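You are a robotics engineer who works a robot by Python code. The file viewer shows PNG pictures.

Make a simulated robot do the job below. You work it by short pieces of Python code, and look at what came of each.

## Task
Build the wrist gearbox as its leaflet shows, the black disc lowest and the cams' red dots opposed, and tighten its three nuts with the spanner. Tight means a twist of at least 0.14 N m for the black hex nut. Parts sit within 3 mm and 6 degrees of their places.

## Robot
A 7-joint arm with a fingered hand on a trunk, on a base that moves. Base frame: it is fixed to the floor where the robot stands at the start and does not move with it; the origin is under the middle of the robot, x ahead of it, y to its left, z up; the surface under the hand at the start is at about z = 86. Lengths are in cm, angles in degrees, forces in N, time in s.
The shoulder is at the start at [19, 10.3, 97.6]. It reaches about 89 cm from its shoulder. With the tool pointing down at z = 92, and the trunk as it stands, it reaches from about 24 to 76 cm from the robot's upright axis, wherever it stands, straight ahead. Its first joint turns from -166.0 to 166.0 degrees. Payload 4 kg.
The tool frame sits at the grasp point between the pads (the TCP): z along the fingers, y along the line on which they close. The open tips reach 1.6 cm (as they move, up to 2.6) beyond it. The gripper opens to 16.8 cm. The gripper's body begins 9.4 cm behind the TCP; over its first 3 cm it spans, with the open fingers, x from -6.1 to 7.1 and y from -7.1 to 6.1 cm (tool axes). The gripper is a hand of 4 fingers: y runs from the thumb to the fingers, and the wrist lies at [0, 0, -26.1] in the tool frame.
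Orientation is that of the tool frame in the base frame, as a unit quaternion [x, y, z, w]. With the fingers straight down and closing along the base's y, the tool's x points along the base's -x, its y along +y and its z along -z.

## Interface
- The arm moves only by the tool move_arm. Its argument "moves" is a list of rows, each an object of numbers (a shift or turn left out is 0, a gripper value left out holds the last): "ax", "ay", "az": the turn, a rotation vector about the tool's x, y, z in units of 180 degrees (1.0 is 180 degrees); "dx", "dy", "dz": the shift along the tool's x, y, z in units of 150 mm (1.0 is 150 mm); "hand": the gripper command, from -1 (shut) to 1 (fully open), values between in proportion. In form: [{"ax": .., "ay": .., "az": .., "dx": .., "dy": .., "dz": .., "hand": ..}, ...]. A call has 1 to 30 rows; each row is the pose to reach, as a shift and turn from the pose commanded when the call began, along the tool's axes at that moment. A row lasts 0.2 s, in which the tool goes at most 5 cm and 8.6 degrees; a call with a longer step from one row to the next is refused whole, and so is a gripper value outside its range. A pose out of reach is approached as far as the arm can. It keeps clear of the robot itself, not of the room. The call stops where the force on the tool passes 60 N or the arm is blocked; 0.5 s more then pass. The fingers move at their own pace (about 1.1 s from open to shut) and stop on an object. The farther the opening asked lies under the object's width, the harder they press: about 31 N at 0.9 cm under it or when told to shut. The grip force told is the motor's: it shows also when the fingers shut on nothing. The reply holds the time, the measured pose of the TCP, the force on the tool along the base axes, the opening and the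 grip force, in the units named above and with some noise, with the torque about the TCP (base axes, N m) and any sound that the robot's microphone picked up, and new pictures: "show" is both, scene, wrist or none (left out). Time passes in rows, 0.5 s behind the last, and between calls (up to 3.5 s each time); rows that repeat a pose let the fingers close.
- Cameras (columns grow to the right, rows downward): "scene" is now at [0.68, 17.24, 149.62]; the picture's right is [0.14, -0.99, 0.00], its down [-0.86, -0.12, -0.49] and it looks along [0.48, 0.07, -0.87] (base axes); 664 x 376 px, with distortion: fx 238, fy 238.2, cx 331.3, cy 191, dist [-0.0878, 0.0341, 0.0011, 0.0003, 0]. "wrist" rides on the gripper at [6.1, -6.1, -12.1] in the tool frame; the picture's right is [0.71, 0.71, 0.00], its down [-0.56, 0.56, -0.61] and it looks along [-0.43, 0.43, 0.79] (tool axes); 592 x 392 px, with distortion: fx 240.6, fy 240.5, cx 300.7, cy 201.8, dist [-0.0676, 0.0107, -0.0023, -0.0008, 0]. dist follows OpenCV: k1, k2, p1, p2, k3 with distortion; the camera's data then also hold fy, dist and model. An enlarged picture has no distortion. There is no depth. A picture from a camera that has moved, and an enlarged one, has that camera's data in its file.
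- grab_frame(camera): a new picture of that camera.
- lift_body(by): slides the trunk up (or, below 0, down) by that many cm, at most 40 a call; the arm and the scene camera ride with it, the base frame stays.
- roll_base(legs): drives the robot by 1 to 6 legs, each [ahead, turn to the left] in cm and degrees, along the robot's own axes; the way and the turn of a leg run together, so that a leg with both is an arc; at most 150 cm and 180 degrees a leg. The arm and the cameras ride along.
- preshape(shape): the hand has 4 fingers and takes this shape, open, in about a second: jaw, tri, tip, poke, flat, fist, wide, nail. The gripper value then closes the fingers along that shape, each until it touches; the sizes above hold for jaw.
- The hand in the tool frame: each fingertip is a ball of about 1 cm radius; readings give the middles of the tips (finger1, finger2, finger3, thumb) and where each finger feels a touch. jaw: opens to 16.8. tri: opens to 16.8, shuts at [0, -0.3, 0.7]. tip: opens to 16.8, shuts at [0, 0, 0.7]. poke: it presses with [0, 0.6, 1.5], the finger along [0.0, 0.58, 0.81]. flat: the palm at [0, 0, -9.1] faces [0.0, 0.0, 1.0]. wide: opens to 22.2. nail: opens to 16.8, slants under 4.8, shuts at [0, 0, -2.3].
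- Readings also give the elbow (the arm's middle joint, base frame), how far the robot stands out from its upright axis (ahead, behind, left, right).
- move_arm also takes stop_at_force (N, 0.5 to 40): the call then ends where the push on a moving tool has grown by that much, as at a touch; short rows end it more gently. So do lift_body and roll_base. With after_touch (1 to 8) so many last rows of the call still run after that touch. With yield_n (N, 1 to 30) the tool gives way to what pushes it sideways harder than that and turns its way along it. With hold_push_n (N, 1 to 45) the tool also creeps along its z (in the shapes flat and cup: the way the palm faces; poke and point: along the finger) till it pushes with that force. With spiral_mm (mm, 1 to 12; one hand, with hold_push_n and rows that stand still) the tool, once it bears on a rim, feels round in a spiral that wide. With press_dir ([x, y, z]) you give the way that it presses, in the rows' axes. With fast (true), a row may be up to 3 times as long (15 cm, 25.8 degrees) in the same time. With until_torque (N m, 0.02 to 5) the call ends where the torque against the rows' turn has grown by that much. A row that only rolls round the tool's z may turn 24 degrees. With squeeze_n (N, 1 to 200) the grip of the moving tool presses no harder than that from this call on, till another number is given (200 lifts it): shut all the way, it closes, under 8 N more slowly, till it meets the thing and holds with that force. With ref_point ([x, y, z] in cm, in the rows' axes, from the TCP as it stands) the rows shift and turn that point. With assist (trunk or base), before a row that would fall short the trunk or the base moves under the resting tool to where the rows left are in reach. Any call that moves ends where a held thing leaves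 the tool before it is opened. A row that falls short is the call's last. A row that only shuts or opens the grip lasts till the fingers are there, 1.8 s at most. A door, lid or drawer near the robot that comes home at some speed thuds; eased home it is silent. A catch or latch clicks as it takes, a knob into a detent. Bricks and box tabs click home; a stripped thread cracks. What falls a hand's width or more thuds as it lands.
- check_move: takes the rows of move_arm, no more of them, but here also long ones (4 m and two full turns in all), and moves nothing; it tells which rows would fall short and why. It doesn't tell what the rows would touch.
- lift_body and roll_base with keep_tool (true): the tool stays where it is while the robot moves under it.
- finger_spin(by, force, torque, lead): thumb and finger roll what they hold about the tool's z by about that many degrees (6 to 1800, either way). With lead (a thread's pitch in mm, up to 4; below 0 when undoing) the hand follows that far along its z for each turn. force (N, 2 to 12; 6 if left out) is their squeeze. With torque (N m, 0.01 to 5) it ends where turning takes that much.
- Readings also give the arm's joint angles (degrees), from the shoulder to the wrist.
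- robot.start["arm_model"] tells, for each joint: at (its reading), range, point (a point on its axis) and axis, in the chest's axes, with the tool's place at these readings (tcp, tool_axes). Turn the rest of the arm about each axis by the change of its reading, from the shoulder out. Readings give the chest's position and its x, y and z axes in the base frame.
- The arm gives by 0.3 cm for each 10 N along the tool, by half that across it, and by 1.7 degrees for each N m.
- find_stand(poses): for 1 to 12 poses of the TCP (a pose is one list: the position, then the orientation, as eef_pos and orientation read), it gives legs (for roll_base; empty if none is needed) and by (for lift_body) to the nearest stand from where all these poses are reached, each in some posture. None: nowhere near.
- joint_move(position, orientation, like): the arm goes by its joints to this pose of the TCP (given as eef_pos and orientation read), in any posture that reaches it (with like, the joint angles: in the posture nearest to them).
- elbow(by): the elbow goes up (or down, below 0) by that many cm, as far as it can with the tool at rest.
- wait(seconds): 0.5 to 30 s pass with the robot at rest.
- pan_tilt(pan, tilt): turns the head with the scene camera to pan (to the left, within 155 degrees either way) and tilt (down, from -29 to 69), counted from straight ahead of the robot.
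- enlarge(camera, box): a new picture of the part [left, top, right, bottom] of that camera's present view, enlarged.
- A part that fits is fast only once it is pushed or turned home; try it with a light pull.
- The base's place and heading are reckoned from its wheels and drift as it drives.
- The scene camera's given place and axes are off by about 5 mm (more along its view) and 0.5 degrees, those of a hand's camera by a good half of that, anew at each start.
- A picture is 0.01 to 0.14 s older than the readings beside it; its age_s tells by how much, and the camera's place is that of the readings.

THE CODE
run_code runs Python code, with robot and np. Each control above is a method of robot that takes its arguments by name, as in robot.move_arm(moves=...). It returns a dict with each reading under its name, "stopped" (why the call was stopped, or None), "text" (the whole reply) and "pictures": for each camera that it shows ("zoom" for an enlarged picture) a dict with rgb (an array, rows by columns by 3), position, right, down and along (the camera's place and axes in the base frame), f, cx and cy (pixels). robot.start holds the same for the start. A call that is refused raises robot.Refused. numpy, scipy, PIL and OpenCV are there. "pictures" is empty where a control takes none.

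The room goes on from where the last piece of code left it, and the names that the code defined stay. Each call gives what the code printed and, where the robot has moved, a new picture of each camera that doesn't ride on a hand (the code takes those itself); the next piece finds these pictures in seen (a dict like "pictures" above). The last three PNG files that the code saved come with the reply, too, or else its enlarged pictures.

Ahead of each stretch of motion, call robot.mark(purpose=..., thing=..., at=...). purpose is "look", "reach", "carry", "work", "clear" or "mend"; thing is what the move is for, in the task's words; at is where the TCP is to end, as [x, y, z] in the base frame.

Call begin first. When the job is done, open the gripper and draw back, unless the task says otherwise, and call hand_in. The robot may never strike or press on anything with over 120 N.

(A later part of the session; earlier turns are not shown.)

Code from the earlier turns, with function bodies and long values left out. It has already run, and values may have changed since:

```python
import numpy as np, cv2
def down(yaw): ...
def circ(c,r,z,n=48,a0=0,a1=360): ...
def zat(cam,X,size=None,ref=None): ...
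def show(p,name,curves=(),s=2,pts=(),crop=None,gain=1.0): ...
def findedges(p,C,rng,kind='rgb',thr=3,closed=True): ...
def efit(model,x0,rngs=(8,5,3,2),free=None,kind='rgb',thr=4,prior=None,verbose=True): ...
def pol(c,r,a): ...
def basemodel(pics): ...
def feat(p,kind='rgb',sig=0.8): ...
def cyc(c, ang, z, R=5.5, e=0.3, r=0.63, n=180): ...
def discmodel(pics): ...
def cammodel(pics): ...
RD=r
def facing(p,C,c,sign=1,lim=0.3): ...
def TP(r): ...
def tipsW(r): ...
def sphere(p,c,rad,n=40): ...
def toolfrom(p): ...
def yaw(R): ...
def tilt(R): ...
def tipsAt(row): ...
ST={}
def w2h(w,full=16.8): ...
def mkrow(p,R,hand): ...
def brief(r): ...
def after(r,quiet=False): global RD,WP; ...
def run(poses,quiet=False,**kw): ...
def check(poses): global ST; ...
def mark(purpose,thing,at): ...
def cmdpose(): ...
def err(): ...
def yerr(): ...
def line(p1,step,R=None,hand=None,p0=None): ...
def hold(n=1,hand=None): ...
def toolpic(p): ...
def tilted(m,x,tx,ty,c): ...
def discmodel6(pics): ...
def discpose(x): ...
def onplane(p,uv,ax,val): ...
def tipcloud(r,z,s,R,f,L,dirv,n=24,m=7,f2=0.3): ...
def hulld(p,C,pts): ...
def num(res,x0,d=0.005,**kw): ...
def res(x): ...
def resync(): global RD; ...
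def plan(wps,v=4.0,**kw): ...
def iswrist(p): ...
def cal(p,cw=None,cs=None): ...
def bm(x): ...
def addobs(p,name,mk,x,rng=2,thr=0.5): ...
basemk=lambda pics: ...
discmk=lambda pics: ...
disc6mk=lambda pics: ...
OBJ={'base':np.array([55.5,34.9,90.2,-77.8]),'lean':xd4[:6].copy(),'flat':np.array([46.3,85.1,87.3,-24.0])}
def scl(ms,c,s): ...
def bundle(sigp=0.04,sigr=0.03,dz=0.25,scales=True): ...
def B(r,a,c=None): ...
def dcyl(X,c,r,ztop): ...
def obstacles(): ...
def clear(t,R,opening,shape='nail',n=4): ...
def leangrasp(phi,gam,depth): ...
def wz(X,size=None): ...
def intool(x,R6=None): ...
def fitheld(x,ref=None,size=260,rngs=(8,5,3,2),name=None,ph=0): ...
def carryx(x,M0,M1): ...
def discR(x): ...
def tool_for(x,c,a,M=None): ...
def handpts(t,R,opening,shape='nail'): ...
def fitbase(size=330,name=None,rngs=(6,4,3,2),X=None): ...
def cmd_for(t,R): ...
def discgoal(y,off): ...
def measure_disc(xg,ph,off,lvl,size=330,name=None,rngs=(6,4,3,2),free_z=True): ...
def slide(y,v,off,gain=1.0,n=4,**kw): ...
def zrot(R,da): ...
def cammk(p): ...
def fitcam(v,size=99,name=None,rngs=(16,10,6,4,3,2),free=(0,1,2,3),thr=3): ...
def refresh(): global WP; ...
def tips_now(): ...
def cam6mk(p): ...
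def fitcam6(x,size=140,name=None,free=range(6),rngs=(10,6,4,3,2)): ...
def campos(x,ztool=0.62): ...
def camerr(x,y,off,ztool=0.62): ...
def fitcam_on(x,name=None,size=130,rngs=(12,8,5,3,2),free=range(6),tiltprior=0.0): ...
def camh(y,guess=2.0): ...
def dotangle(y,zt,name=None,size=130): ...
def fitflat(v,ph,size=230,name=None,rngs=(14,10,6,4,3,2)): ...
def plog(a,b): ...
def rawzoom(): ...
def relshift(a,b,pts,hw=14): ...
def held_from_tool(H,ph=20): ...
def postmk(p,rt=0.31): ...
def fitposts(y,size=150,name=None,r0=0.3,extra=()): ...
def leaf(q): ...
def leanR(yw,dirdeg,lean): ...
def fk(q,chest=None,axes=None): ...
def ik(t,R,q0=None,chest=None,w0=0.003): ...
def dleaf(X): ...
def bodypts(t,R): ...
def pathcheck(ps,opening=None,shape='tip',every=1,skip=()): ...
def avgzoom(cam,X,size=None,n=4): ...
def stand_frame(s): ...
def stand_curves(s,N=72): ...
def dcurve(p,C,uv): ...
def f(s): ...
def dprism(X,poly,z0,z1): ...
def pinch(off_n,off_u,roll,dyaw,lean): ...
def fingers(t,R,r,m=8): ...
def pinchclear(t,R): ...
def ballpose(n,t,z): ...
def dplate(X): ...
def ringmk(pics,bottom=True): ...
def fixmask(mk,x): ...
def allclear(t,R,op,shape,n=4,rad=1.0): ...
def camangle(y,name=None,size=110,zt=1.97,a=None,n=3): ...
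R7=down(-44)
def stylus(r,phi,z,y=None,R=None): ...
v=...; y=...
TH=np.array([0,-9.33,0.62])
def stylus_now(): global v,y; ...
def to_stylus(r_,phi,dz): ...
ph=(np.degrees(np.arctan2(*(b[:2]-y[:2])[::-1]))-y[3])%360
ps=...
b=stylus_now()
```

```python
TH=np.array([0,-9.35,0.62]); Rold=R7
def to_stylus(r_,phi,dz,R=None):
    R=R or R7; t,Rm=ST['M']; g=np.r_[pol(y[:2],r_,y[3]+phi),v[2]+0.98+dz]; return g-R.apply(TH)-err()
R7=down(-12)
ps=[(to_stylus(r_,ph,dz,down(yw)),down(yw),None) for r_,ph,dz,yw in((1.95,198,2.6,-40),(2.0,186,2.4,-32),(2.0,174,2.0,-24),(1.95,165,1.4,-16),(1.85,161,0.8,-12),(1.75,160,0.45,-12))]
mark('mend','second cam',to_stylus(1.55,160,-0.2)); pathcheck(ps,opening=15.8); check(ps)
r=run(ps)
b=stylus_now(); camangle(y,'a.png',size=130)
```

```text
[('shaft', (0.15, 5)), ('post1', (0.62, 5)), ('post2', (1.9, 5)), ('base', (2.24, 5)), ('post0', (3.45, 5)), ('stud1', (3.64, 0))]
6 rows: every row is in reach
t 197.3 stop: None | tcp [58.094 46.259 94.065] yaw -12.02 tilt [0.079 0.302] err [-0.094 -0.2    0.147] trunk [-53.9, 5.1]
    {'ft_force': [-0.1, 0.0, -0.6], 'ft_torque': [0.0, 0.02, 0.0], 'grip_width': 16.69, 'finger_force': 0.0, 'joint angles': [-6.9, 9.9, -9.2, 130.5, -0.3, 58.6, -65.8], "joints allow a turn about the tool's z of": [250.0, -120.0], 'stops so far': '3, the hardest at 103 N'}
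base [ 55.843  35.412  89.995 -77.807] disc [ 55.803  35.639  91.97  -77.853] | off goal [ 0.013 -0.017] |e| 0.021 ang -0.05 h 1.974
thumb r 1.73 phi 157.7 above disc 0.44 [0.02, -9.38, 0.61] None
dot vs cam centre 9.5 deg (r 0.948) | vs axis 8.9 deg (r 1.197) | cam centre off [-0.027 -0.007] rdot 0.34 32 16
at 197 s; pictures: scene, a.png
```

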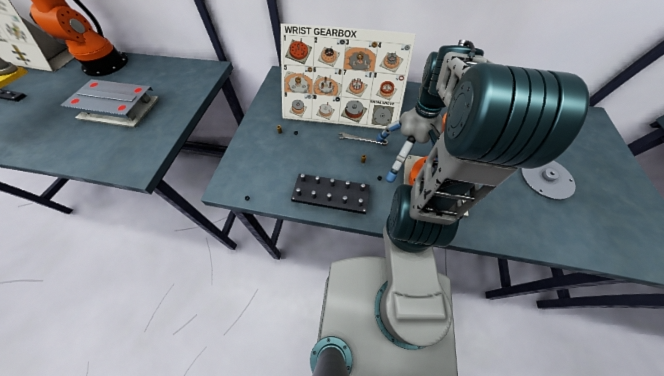

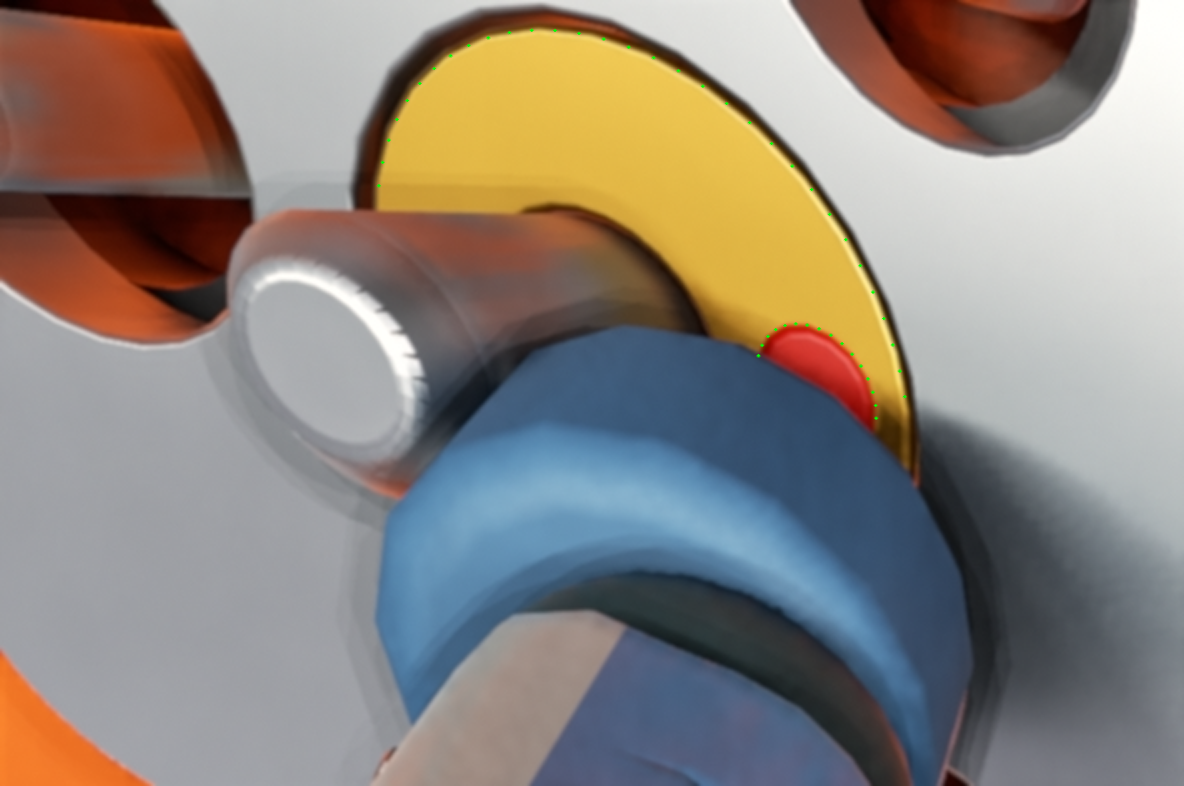

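```python
ps=[(to_stylus(1.64,157,0.15),R7,None),(to_stylus(1.61,156,-0.15),R7,None),(to_stylus(1.60,156,-0.38),R7,None)]
r=run(ps)
b=stylus_now(); print('torque tool',ST['M'][1].inv().apply(RD['ft_torque']))
def dotpic(name,angs=(189.5,180)):
    p=avgzoom('wrist',np.r_[pol(y[:2],0.8,y[3]+190),v[2]],99,n=2); show(p,name,[circ(pol(y[:2],1.2,y[3]+a),0.34,v[2],n=40) for a in angs],gain=1.3)
dotpic('a.png')
```

```text
t 198.4 stop: None | tcp [58.076 46.211 93.175] yaw -12.08 tilt [ 0.018 -0.46 ] err [-0.133 -0.112  0.133] trunk [-53.9, 5.1]
    {'ft_force': [0.1, 0.6, 5.2], 'ft_torque': [-0.4, 0.09, -0.02], 'grip_width': 16.73, 'finger_force': 0.1, 'touch': [None, None, None, [-0.01, -9.38, 1.34]], 'joint angles': [-7.1, 9.6, -8.2, 131.4, 0.8, 56.9, -66.1], "joints allow a turn about the tool's z of": [250.0, -120.0], 'stops so far': '3, the hardest at 103 N'}
base [ 55.781  35.471  89.958 -77.849] disc [ 55.754  35.712  91.931 -77.831] | off goal [ 0.025 -0.003] |e| 0.025 ang 0.02 h 1.972
thumb r 1.63 phi 155.9 above disc -0.28 [0.02, -9.38, 0.61] [None, None, None, [-0.01, -9.38, 1.34]]
torque tool [0.41  0.004 0.019]
at 198 s; pictures: scene, a.png
```

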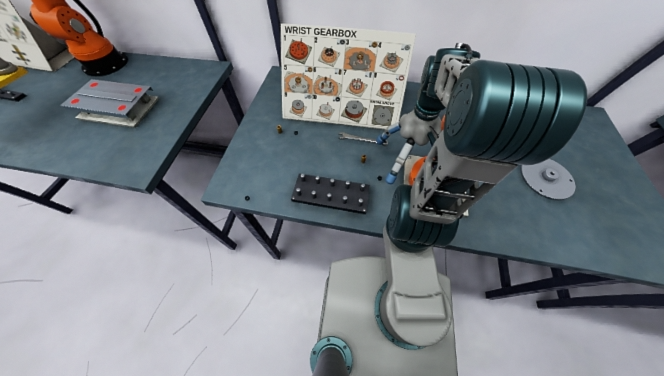

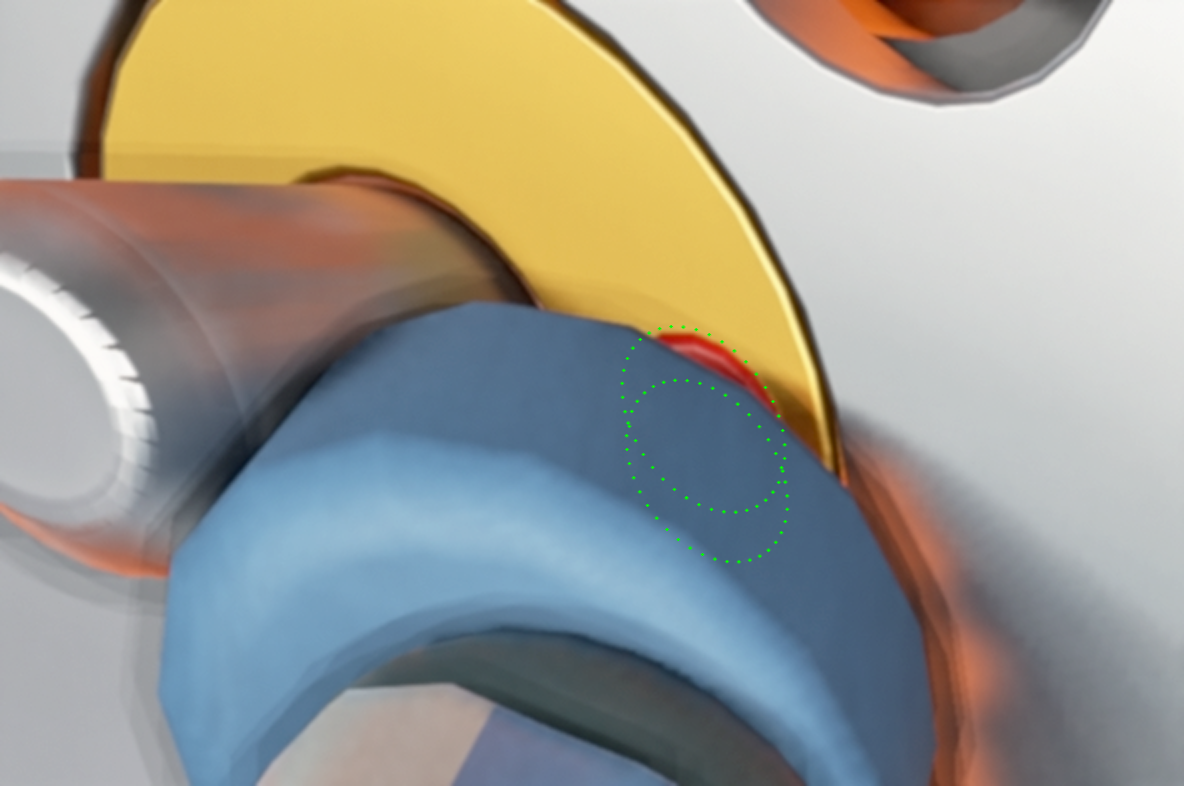

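```python
mark('work','second cam',ST['CP'])
def roll(da,n,dp=(0,0,0)):
    R0_=ST['CR']; p0=ST['CP'].copy(); return [(p0+np.array(dp)*(i+1)/n,zrot(R0_,da*(i+1)/n),None) for i in range(n)]
r=run(roll(2.0,4,R7.apply([0,-0.05,0])))
b=stylus_now(); print('torque tool',ST['M'][1].inv().apply(RD['ft_torque'])); dotpic('a.png')
```

```text
t 199.4 stop: None | tcp [58.077 46.089 93.251] yaw -10.29 tilt [-0.259 -0.912] err [-0.122 -0.185  0.209] trunk [-53.9, 5.1]
    {'ft_force': [-1.9, 0.5, 4.1], 'ft_torque': [-0.38, 0.07, -0.16], 'grip_width': 16.73, 'finger_force': 0.1, 'touch': [None, None, None, [-0.04, -9.41, 1.41]], 'joint angles': [-7.0, 8.8, -7.8, 131.1, 1.5, 57.3, -67.9], "joints allow a turn about the tool's z of": [250.0, -120.0], 'stops so far': '3, the hardest at 103 N'}
base [ 55.818  35.334  90.062 -77.968] disc [ 55.791  35.572  92.025 -77.881] | off goal [ 0.026 -0.007] |e| 0.027 ang 0.09 h 1.963
thumb r 1.65 phi 147.2 above disc -0.22 [-0.01, -9.37, 0.7] [None, None, None, [-0.04, -9.41, 1.41]]
torque tool [0.386 0.004 0.161]
at 199 s; pictures: scene, a.png
```

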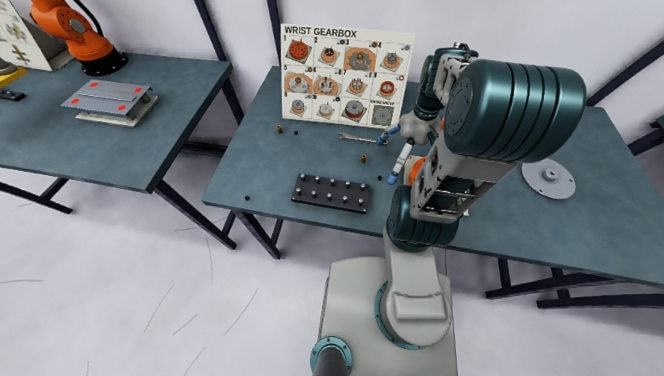

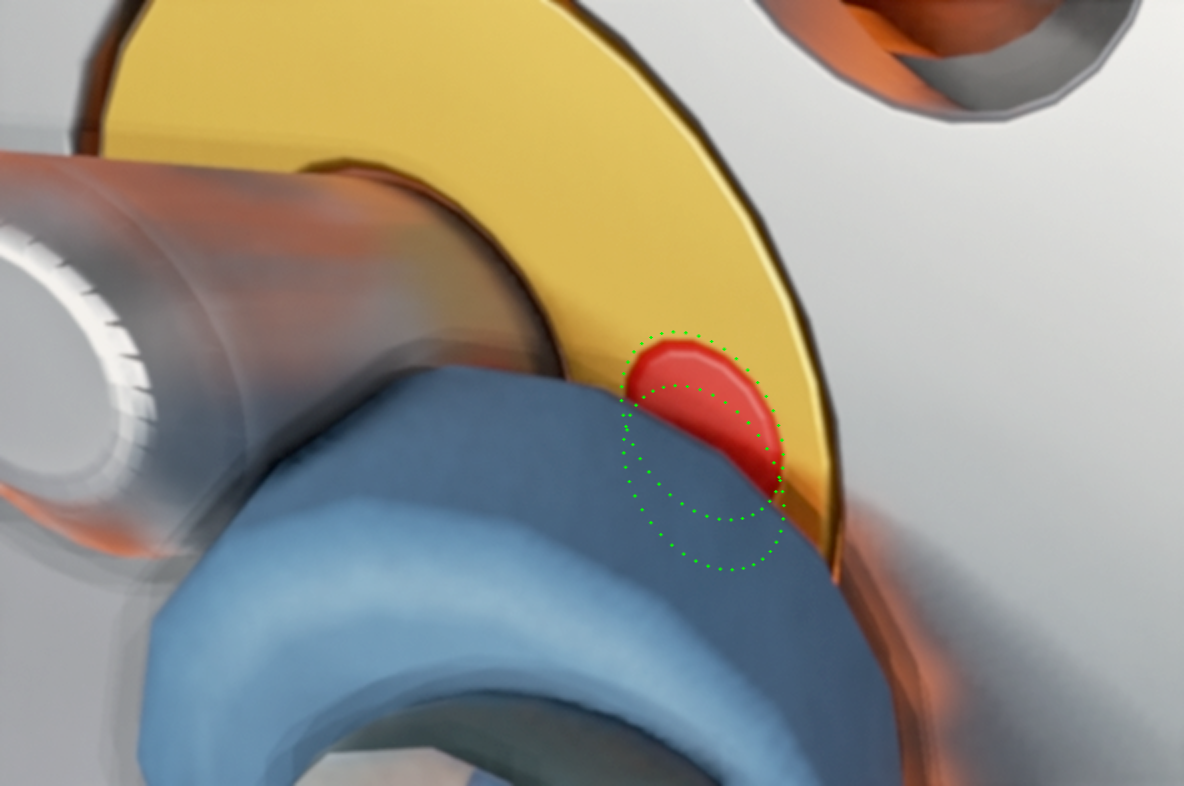

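```python
R8=down(y[3]+90); c8=np.r_[v[:2]+0.0*pol((0,0),1,y[3]),0]; mid=y[:2].copy()
p0=ST['CP'].copy(); e=err()*[1,1,0]*0.5
mark('mend','second cam',np.r_[mid,92.4])
ps=plan([(p0+[0.05,0.25,1.0],None,None,0.7),(p0+[0.05,0.3,4.2],None,None),(np.r_[mid,97.4]-e,R8,w2h(11.0)),(np.r_[mid,94.0]-e,R8,w2h(11.0),1.3)],v=2.6,w=8,blend=1.0,acc=1.0)
ps=[(a,b,(w2h(11.0) if i>=4 else c)) for i,(a,b,c) in enumerate(ps)]
for i,(p,R,hd) in enumerate(ps): print(np.round(p,2),round(yaw(R)),allclear(p,R,15.8,'tip',2),allclear(p,R,10.1,'tip',2))
check(ps)
```

```text
[58.23 46.42 93.62] -10 [('post1', 0.25), ('shaft', 0.43)] [('post1', 1.46), ('base', 2.14)]
[58.24 46.5  94.31] -10 [('shaft', 0.51), ('post1', 0.65)] [('post1', 1.76), ('base', 2.82)]
[58.25 46.55 95.67] -10 [('shaft', 0.73), ('post1', 1.81)] [('post1', 2.61), ('shaft', 3.44)]
[58.1  45.9  97.22] -9 [('shaft', 1.49), ('post1', 3.32)] [('shaft', 3.39), ('post1', 3.55)]
[57.61 43.56 97.28] -4 [('shaft', 1.55), ('post0', 3.5)] [('shaft', 1.84), ('post1', 3.25)]
[57.1  41.18 97.32] 1 [('shaft', 2.97), ('post0', 3.27)] [('shaft', 1.56), ('post0', 3.72)]
[56.59 38.79 97.35] 5 [('stud2', 3.01), ('post0', 4.0)] [('shaft', 2.64), ('post0', 3.29)]
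[56.12 36.56 97.38] 10 [('stud2', 3.27), ('stud1', 5.07)] [('stud2', 3.02), ('stud1', 3.59)]
[55.9  35.55 96.98] 12 [('stud2', 3.56), ('stud1', 3.79)] [('stud2', 2.61), ('stud1', 2.64)]
[55.88 35.43 95.89] 12 [('stud2', 3.38), ('stud1', 3.48)] [('stud2', 2.3), ('stud1', 2.31)]
[55.88 35.43 94.68] 12 [('stud2', 3.2), ('stud1', 3.3)] [('stud2', 2.28), ('stud1', 2.29)]
[55.88 35.43 94.  ] 12 [('base', 2.65), ('stud0', 3.08)] [('post0', 2.06), ('stud2', 2.28)]
12 rows: every row is in reach
at 199 s; pictures: scene
```

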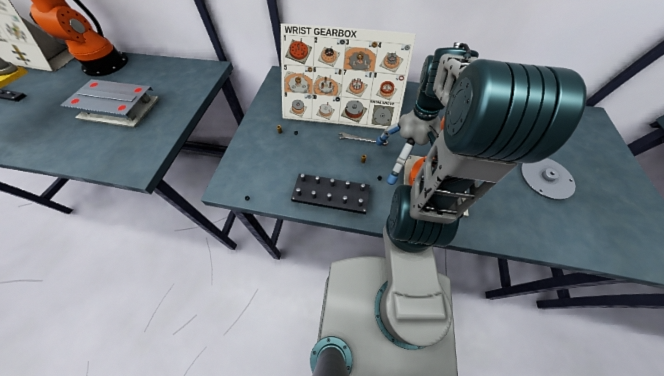

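```python
ps=[(a,b,(w2h(10.9) if i>=5 else 1.0)) for i,(a,b,c) in enumerate(ps)]
r=run(ps); print(RD['fingertips'])
def state(name=None,ang=True):
    global y,v
    y,v=measure_disc(np.r_[v[:4]],20,-0.25,2,size=330,rngs=(14,10,6,4,3,2),name=name); OBJ['base']=y.copy()
    t,R=ST['M']; u=pol((0,0),1,y[3]); w=pol((0,0),1,y[3]+90); d=t[:2]-y[:2]; e=v[:2]-discgoal(y,-0.25)
    print('tcp rel (phi0,phi90) %.2f %.2f z %.2f yaw rel %.1f | disc off (phi0,phi90) %.3f %.3f'%(d@u,d@w,t[2]-y[2],yaw(R)-y[3]-90,e@u,e@w))
    return camangle(y,'b.png',size=110) if ang else None
state('a.png')
```

```text
t 202.3 stop: None | tcp [55.741 35.412 94.119] yaw 11.85 tilt [-0.219  0.137] err [-0.137 -0.015  0.119] trunk [-53.9, 5.1]
    {'ft_force': [0.1, -0.8, 0.6], 'ft_torque': [-0.01, -0.02, 0.01], 'grip_width': 10.81, 'finger_force': 0.0, 'joint angles': [10.3, 6.3, -18.1, 138.4, -0.2, 59.8, -103.4], "joints allow a turn about the tool's z of": [290.0, -80.0], 'stops so far': '3, the hardest at 103 N'}
[[12.44, -0.03, -1.35], [0.0, 6.37, 0.67], [-12.43, -0.07, -1.32], [-0.02, -6.35, 0.74]]
base [ 55.656  35.442  90.053 -77.853] disc [ 55.611  35.671  92.039 -77.786] | off goal [ 0.007 -0.016] |e| 0.017 ang 0.07 h 1.986
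tcp rel (phi0,phi90) 0.05 0.08 z 4.07 yaw rel -0.3 | disc off (phi0,phi90) 0.017 0.004
dot vs cam centre 9.7 deg (r 0.992) | vs axis 8.8 deg (r 1.272) | cam centre off [-0.033  0.022] rdot 0.32 59 26
at 202 s; pictures: scene, a.png, b.png
```

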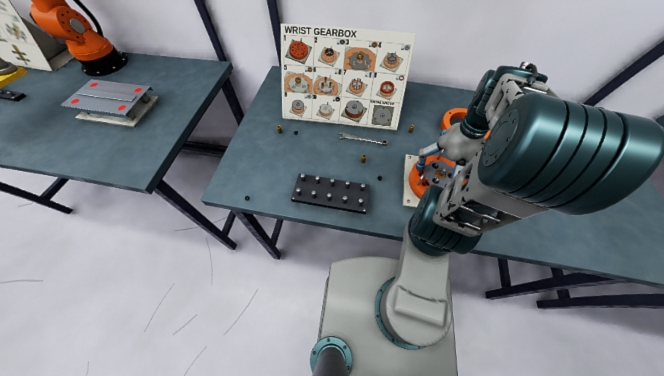

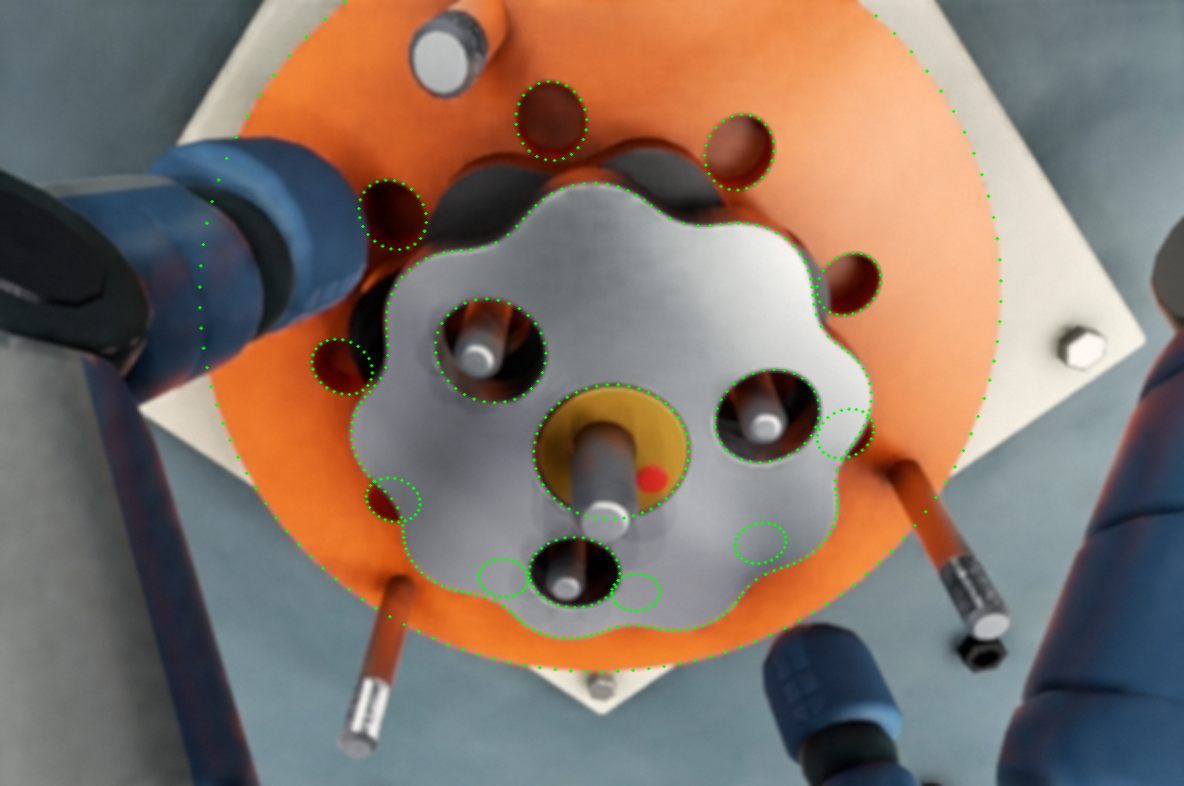

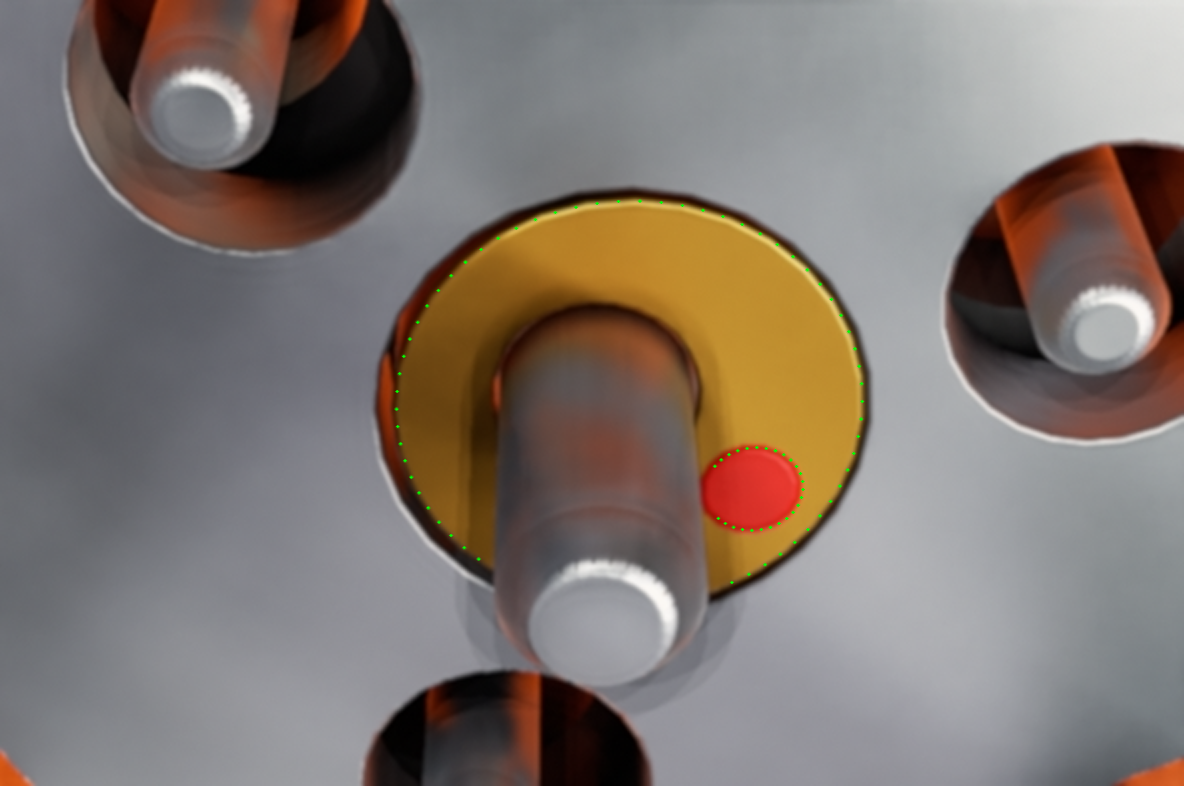

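```python
u0=np.r_[pol((0,0),1,y[3]),0]; u90=np.r_[pol((0,0),1,y[3]+90),0]
p=ST['CP']-0.05*u90+[0,0,-1.68]
r=run(line(p,0.45,hand=w2h(10.3))); print(RD['fingertips'])
if not r['stopped'] and not any(RD.get('touch') or []):
    r=run(hold(2,-1.0),squeeze_n=7); print(RD['fingertips'])
state('a.png')
```

```text
t 203.6 stop: None | tcp [55.845 35.214 92.424] yaw 11.81 tilt [-0.082  0.164] err [ 0.015 -0.202  0.104] trunk [-53.9, 5.1]
    {'ft_force': [-0.2, -0.1, 0.5], 'ft_torque': [-0.01, -0.05, -0.01], 'grip_width': 10.25, 'finger_force': 0.0, 'joint angles': [10.6, 6.2, -16.3, 140.7, -0.2, 55.7, -103.5], "joints allow a turn about the tool's z of": [290.0, -80.0], 'stops so far': '3, the hardest at 103 N'}
[[12.56, -0.02, -1.28], [0.04, 6.07, 0.67], [-12.43, -0.07, -1.32], [-0.01, -6.07, 0.66]]
t 204.9 stop: None | tcp [55.845 35.201 92.392] yaw 11.81 tilt [-0.084  0.148] err [ 0.015 -0.215  0.072] trunk [-53.9, 5.1]
    {'ft_force': [-0.3, -0.6, 0.1], 'mean force': [-0.28, 0.14, 0.1], 'ft_torque': [0.03, 0.02, -0.05], 'grip_width': 9.24, 'finger_force': 7.2, 'touch': [None, [-0.03, 4.93, 0.57], None, [-0.09, -4.72, 0.61]], 'joint angles': [10.6, 6.2, -16.3, 140.7, -0.1, 55.7, -103.6], "joints allow a turn about the tool's z of": [290.0, -80.0], 'stops so far': '3, the hardest at 103 N'}
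[[11.16, -0.01, -0.28], [0.0, 5.53, 0.7], [-11.07, 0.02, -0.18], [-0.03, -5.53, 0.57]]
base [ 55.814  35.36   90.058 -77.832] disc [ 55.767  35.586  92.039 -77.837] | off goal [ 0.007 -0.018] |e| 0.019 ang -0.00 h 1.981
tcp rel (phi0,phi90) 0.16 -0.00 z 2.33 yaw rel -0.4 | disc off (phi0,phi90) 0.019 0.003
dot vs cam centre 9.1 deg (r 0.996) | vs axis 8.5 deg (r 1.275) | cam centre off [-0.035  0.021] rdot 0.32 59 26
at 205 s; pictures: scene, a.png, b.png
```

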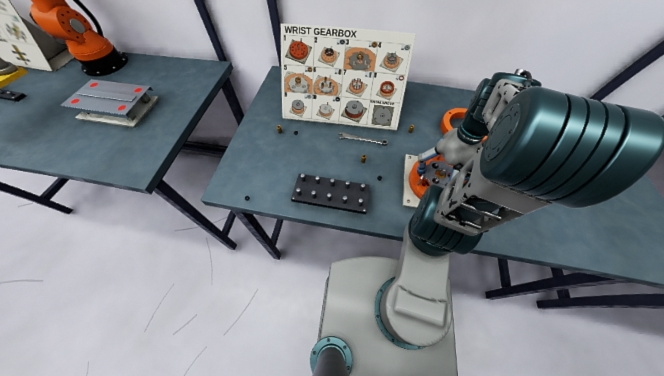

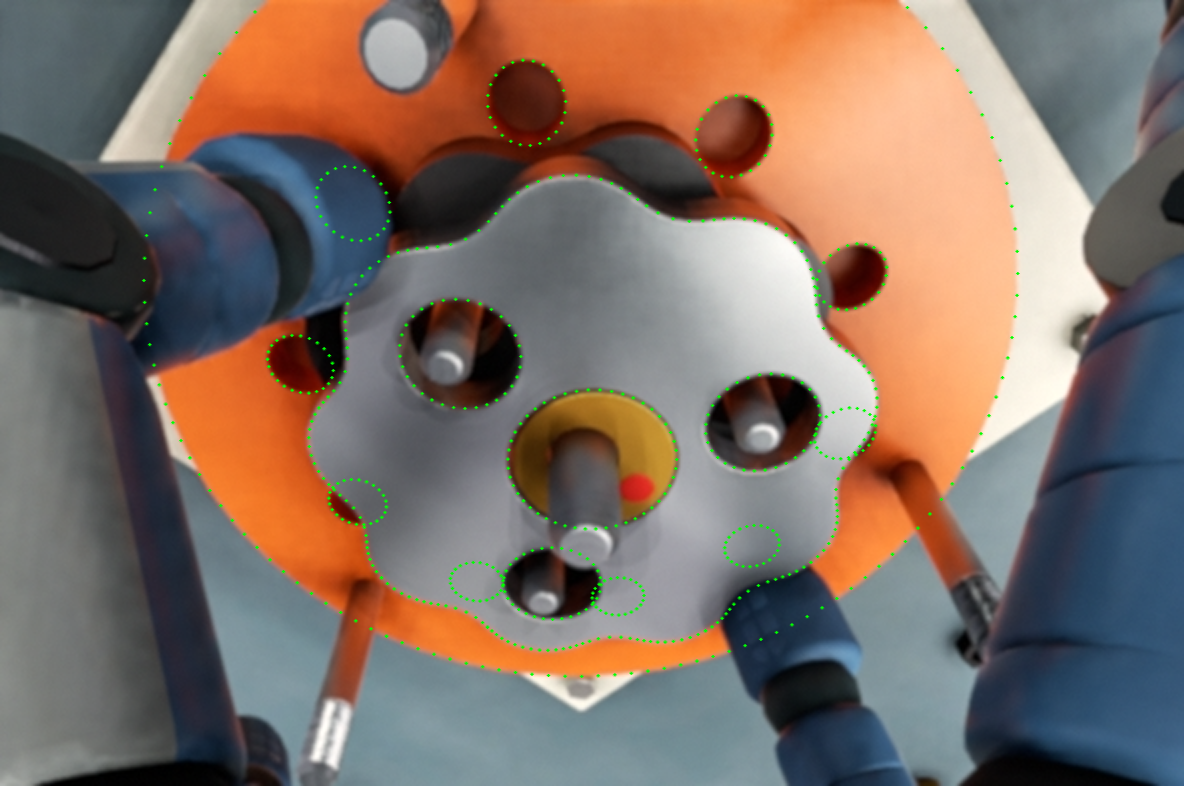

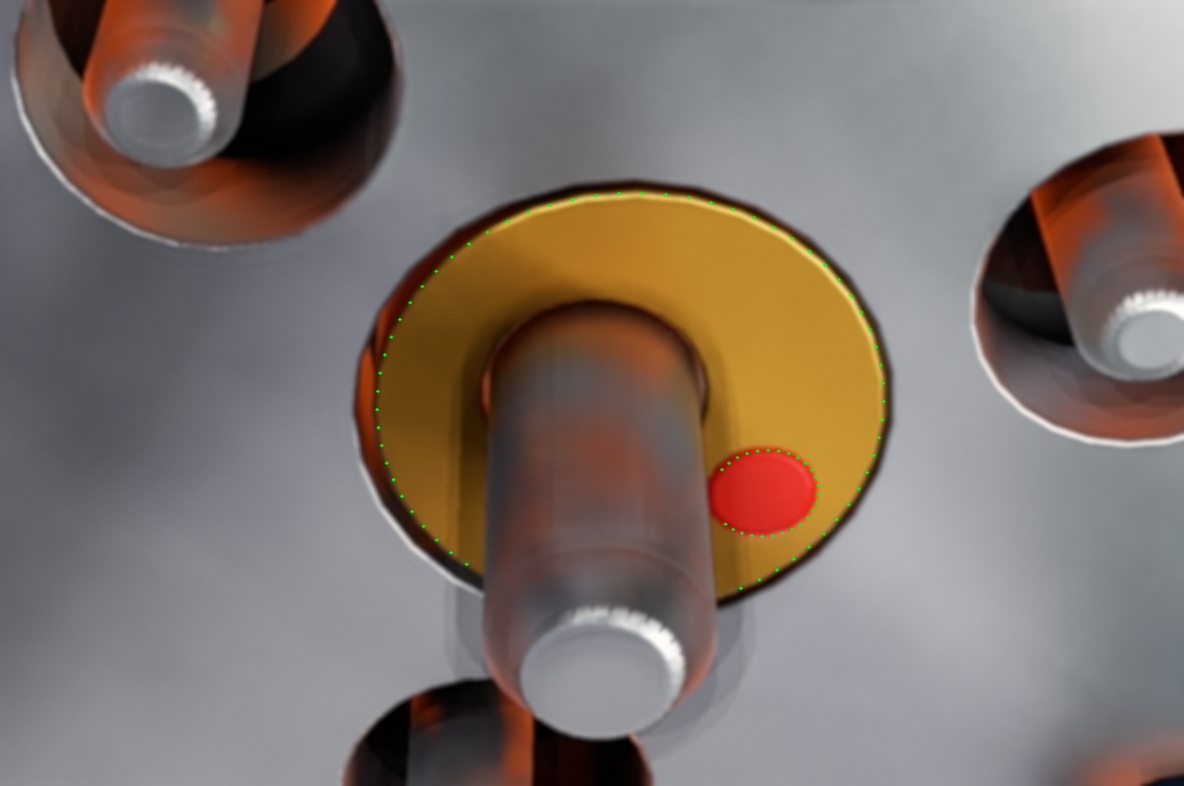

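```python
mark('work','second cam',ST['CP'])
r=run(roll(4.9,3)); v[3]+=4.5
print(RD['fingertips']); state('a.png')
```

```text
t 206.0 stop: None | tcp [55.983 35.315 92.751] yaw 16.94 tilt [0.407 0.012] err [ 0.153 -0.1    0.431] trunk [-53.9, 5.1]
    {'ft_force': [4.2, 1.5, 11.7], 'ft_torque': [-0.08, -0.01, 0.06], 'grip_width': 8.32, 'finger_force': 4.7, 'touch': [None, [0.14, 4.81, 0.77], None, [0.13, -4.65, 0.81]], 'joint angles': [11.3, 4.5, -16.9, 140.3, 0.0, 56.2, -107.9], "joints allow a turn about the tool's z of": [300.0, -80.0], 'stops so far': '3, the hardest at 103 N'}
[[10.16, -0.06, 0.31], [-0.03, 5.12, 0.56], [-9.89, 0.05, 0.36], [-0.04, -4.9, 0.61]]
base [ 55.784  35.377  89.984 -77.893] disc [ 55.628  35.542  91.962 -79.098] | off goal [-0.103 -0.08 ] |e| 0.130 ang -1.20 h 1.979
tcp rel (phi0,phi90) 0.10 0.18 z 2.77 yaw rel 4.8 | disc off (phi0,phi90) 0.056 -0.118
dot vs cam centre 9.9 deg (r 0.996) | vs axis 11.6 deg (r 1.249) | cam centre off [-0.076 -0.025] rdot 0.32 60 25
at 206 s; pictures: scene, a.png, b.png
```

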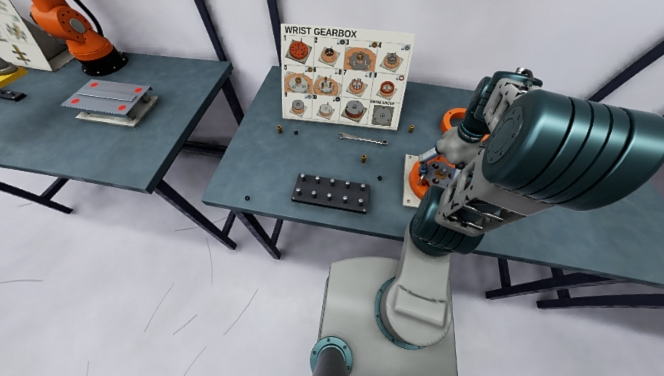

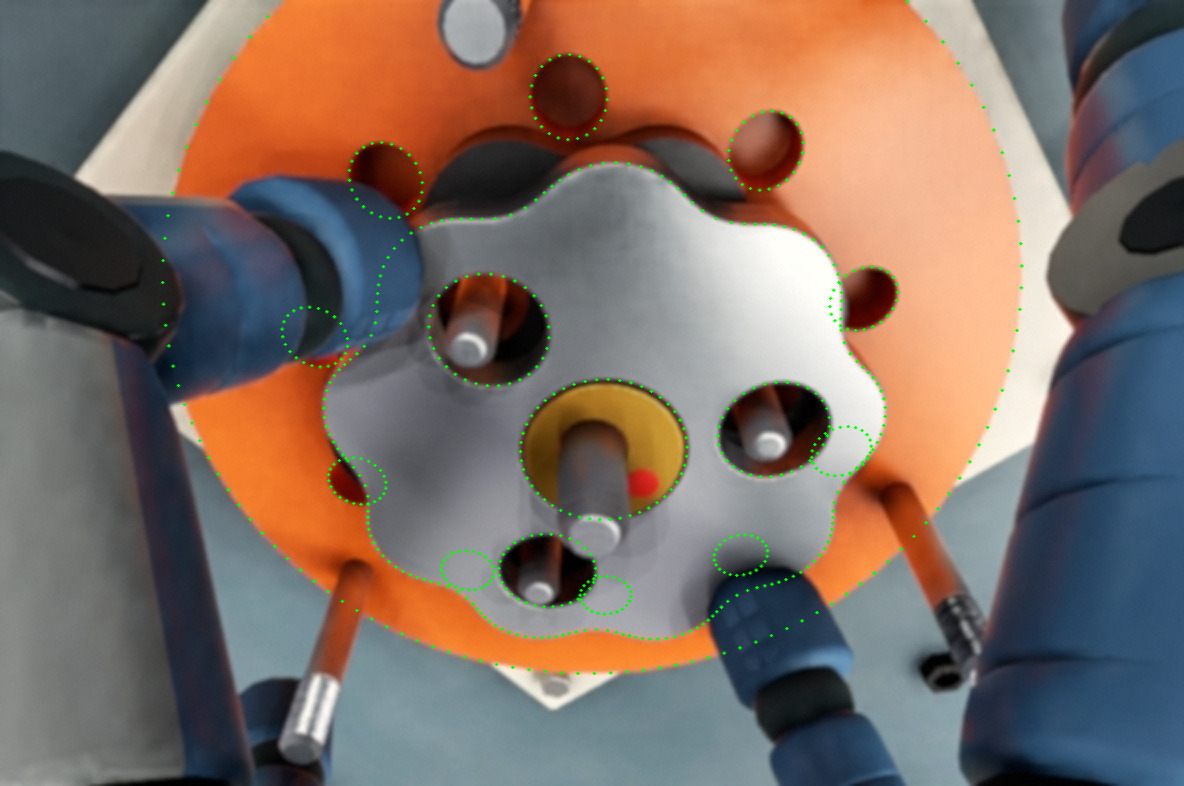

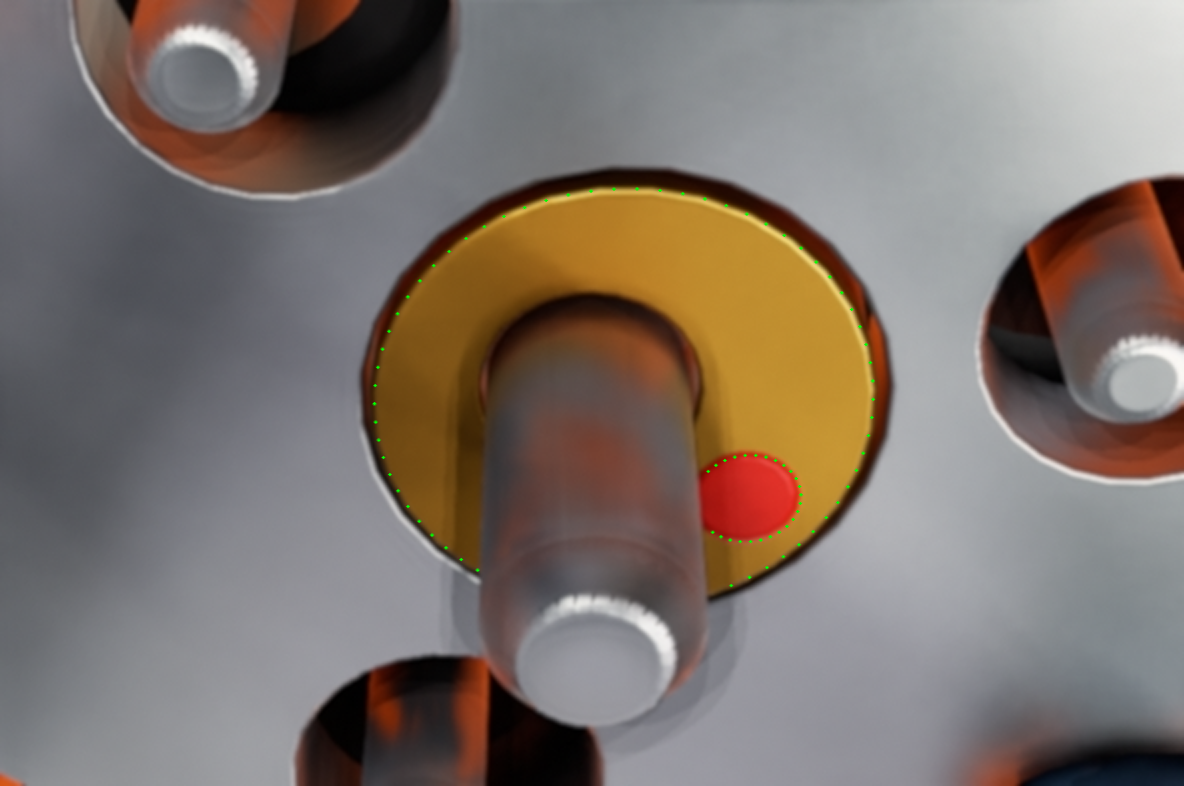

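```python
refresh(); t,R=ST['M']; print(t,yaw(R))
F=[t+R.apply(f) for f in RD['fingertips']]
p=wz(F[3],size=130); show(p,'a.png',[sphere(p,F[3],0.98),cyc(v[:2],v[3]+20,v[2],5.5,0.25,0.675,400)])
p=wz(F[1],size=99); show(p,'b.png',[sphere(p,F[1],0.98),cyc(v[:2],v[3]+20,v[2],5.5,0.25,0.675,400)],gain=1.4)
show(cal(zat('scene',np.r_[y[:2],92])),'c.png',gain=1.2)
```

```text
[55.983 35.315 92.751] 16.942887249548747
at 206 s; pictures: a.png, b.png, c.png
```

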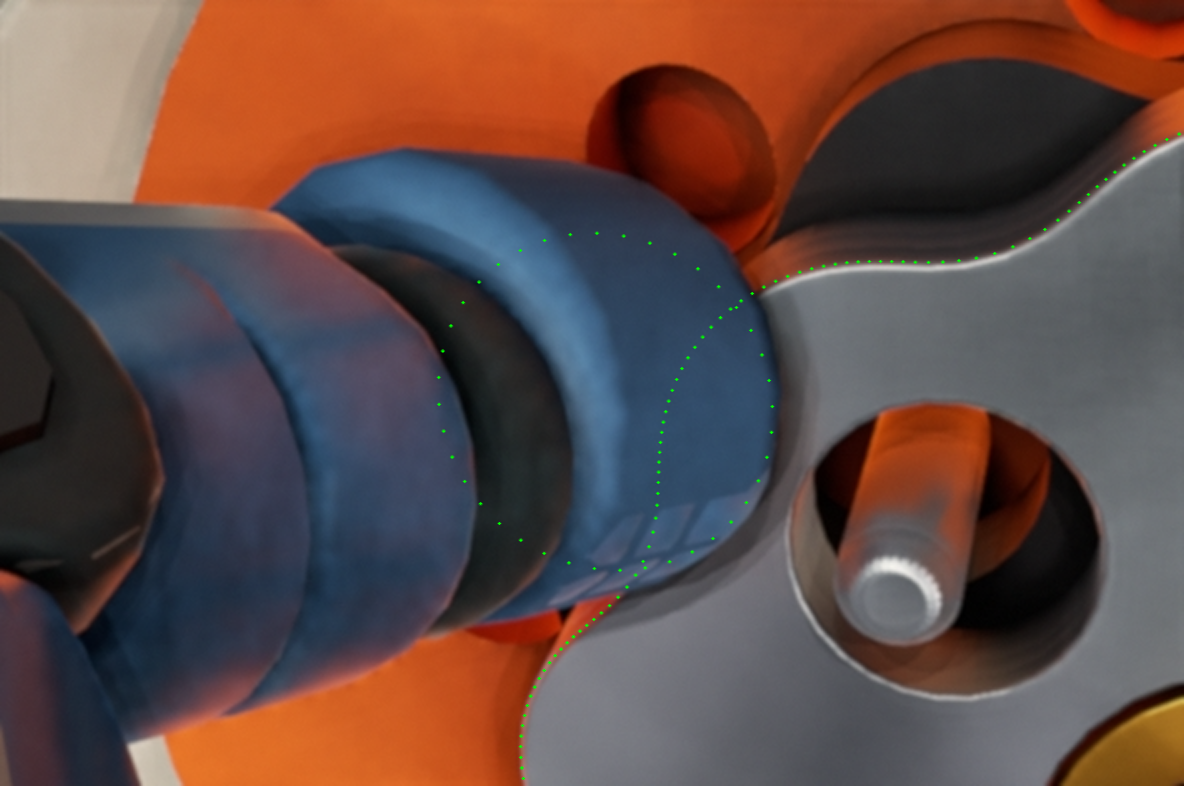

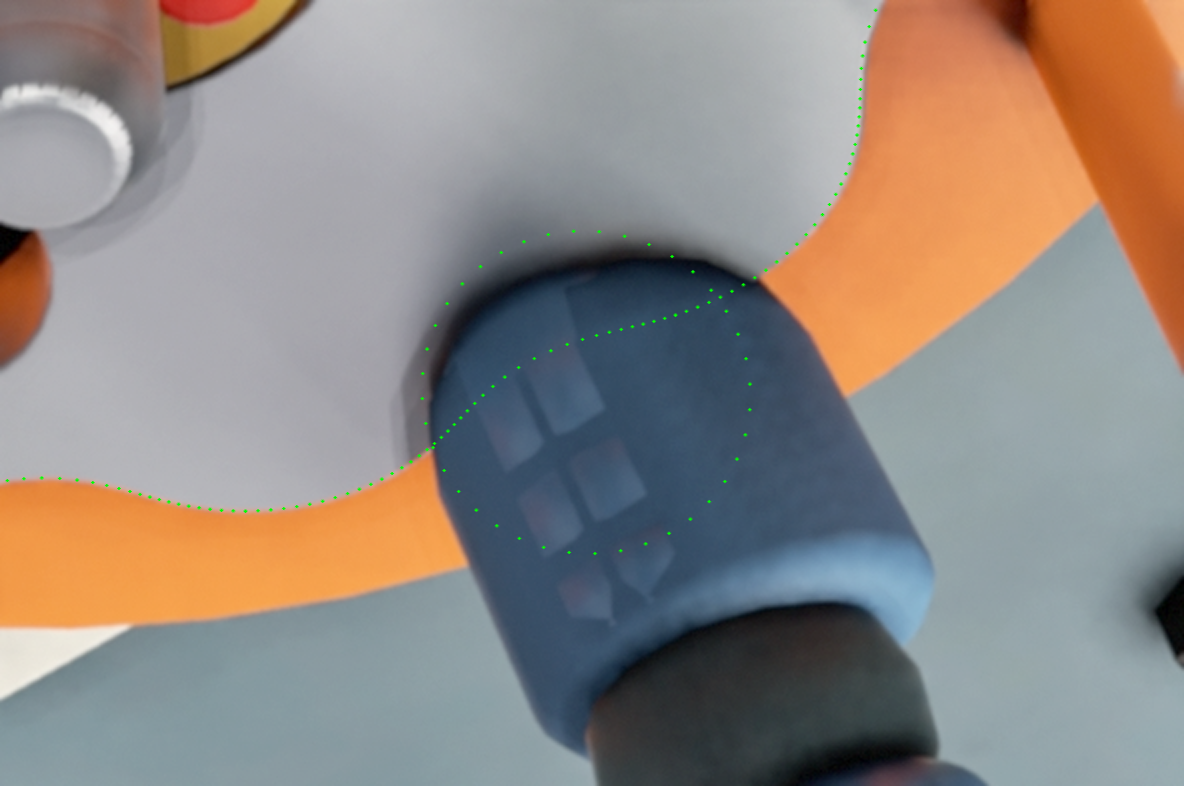

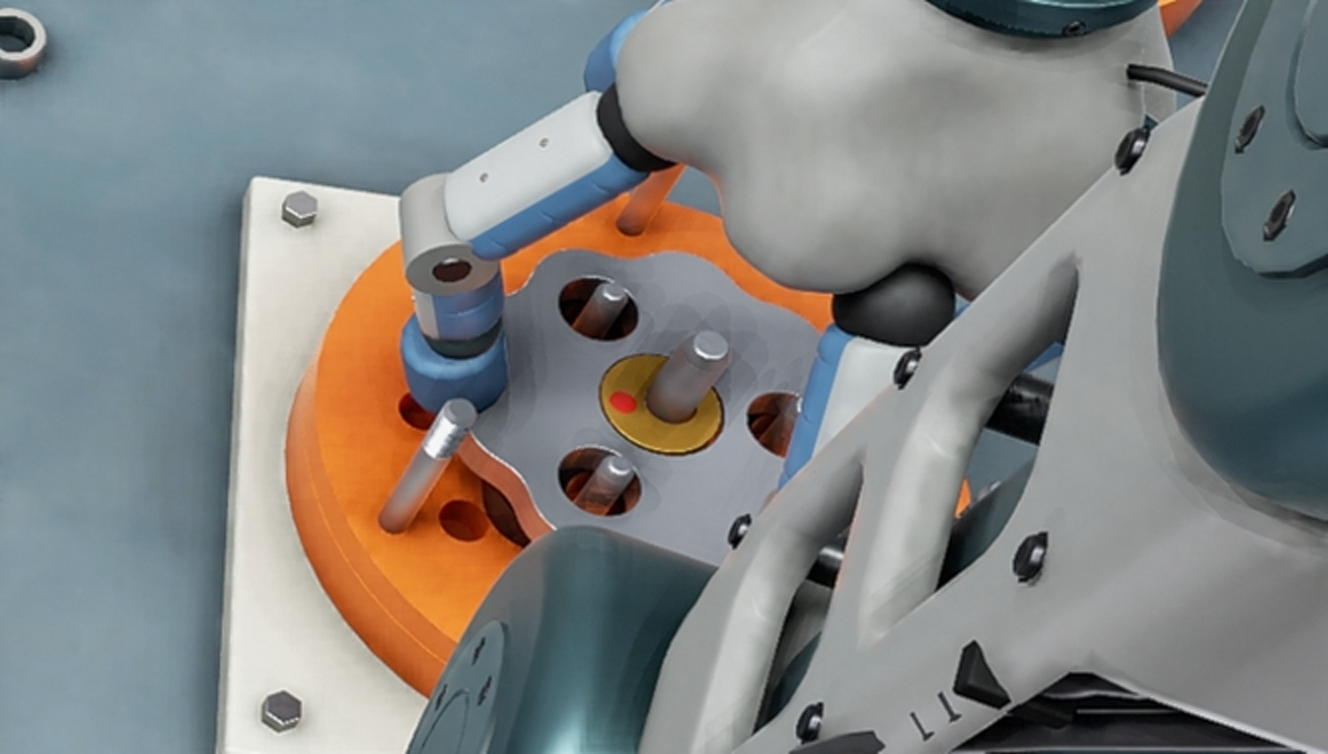

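```python
mark('mend','second cam',np.r_[y[:2],y[2]+2.2])
R8=down(y[3]+90-0.6); p0=ST['CP'].copy(); hd=w2h(10.5)
p1=p0+[0,0,-0.17]-0.05*u90
ps=[(p0+[0,0,0.35],ST['CR'],hd),(p0+[0,0,0.35],ST['CR'],hd),(p0+[0,0,0.35],zrot(R8,2.5),hd),(p0+[0,0,0.1],R8,hd),(p1,R8,hd)]
r=run(ps,squeeze_n=200); print(RD['fingertips']); state('a.png')
```

```text
t 207.5 stop: None | tcp [55.872 35.299 92.248] yaw 11.71 tilt [0.037 0.037] err [ 0.091 -0.106  0.098] trunk [-53.9, 5.1]
    {'ft_force': [-0.3, -0.3, 0.2], 'ft_torque': [-0.02, 0.01, 0.03], 'grip_width': 10.52, 'finger_force': 0.1, 'joint angles': [10.7, 5.9, -16.2, 141.0, -0.1, 55.2, -103.4], "joints allow a turn about the tool's z of": [290.0, -80.0], 'stops so far': '3, the hardest at 103 N'}
[[12.29, 0.0, -1.19], [0.03, 6.27, 0.55], [-12.31, -0.02, -1.25], [0.06, -6.25, 0.67]]
base [ 55.844  35.438  90.089 -77.868] disc [ 55.685  35.603  92.068 -79.071] | off goal [-0.106 -0.079] |e| 0.132 ang -1.20 h 1.979
tcp rel (phi0,phi90) 0.14 -0.00 z 2.16 yaw rel -0.4 | disc off (phi0,phi90) 0.055 -0.120
dot vs cam centre 10.5 deg (r 0.993) | vs axis 12.1 deg (r 1.244) | cam centre off [-0.076 -0.026] rdot 0.32 59 28
at 207 s; pictures: scene, a.png, b.png
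```

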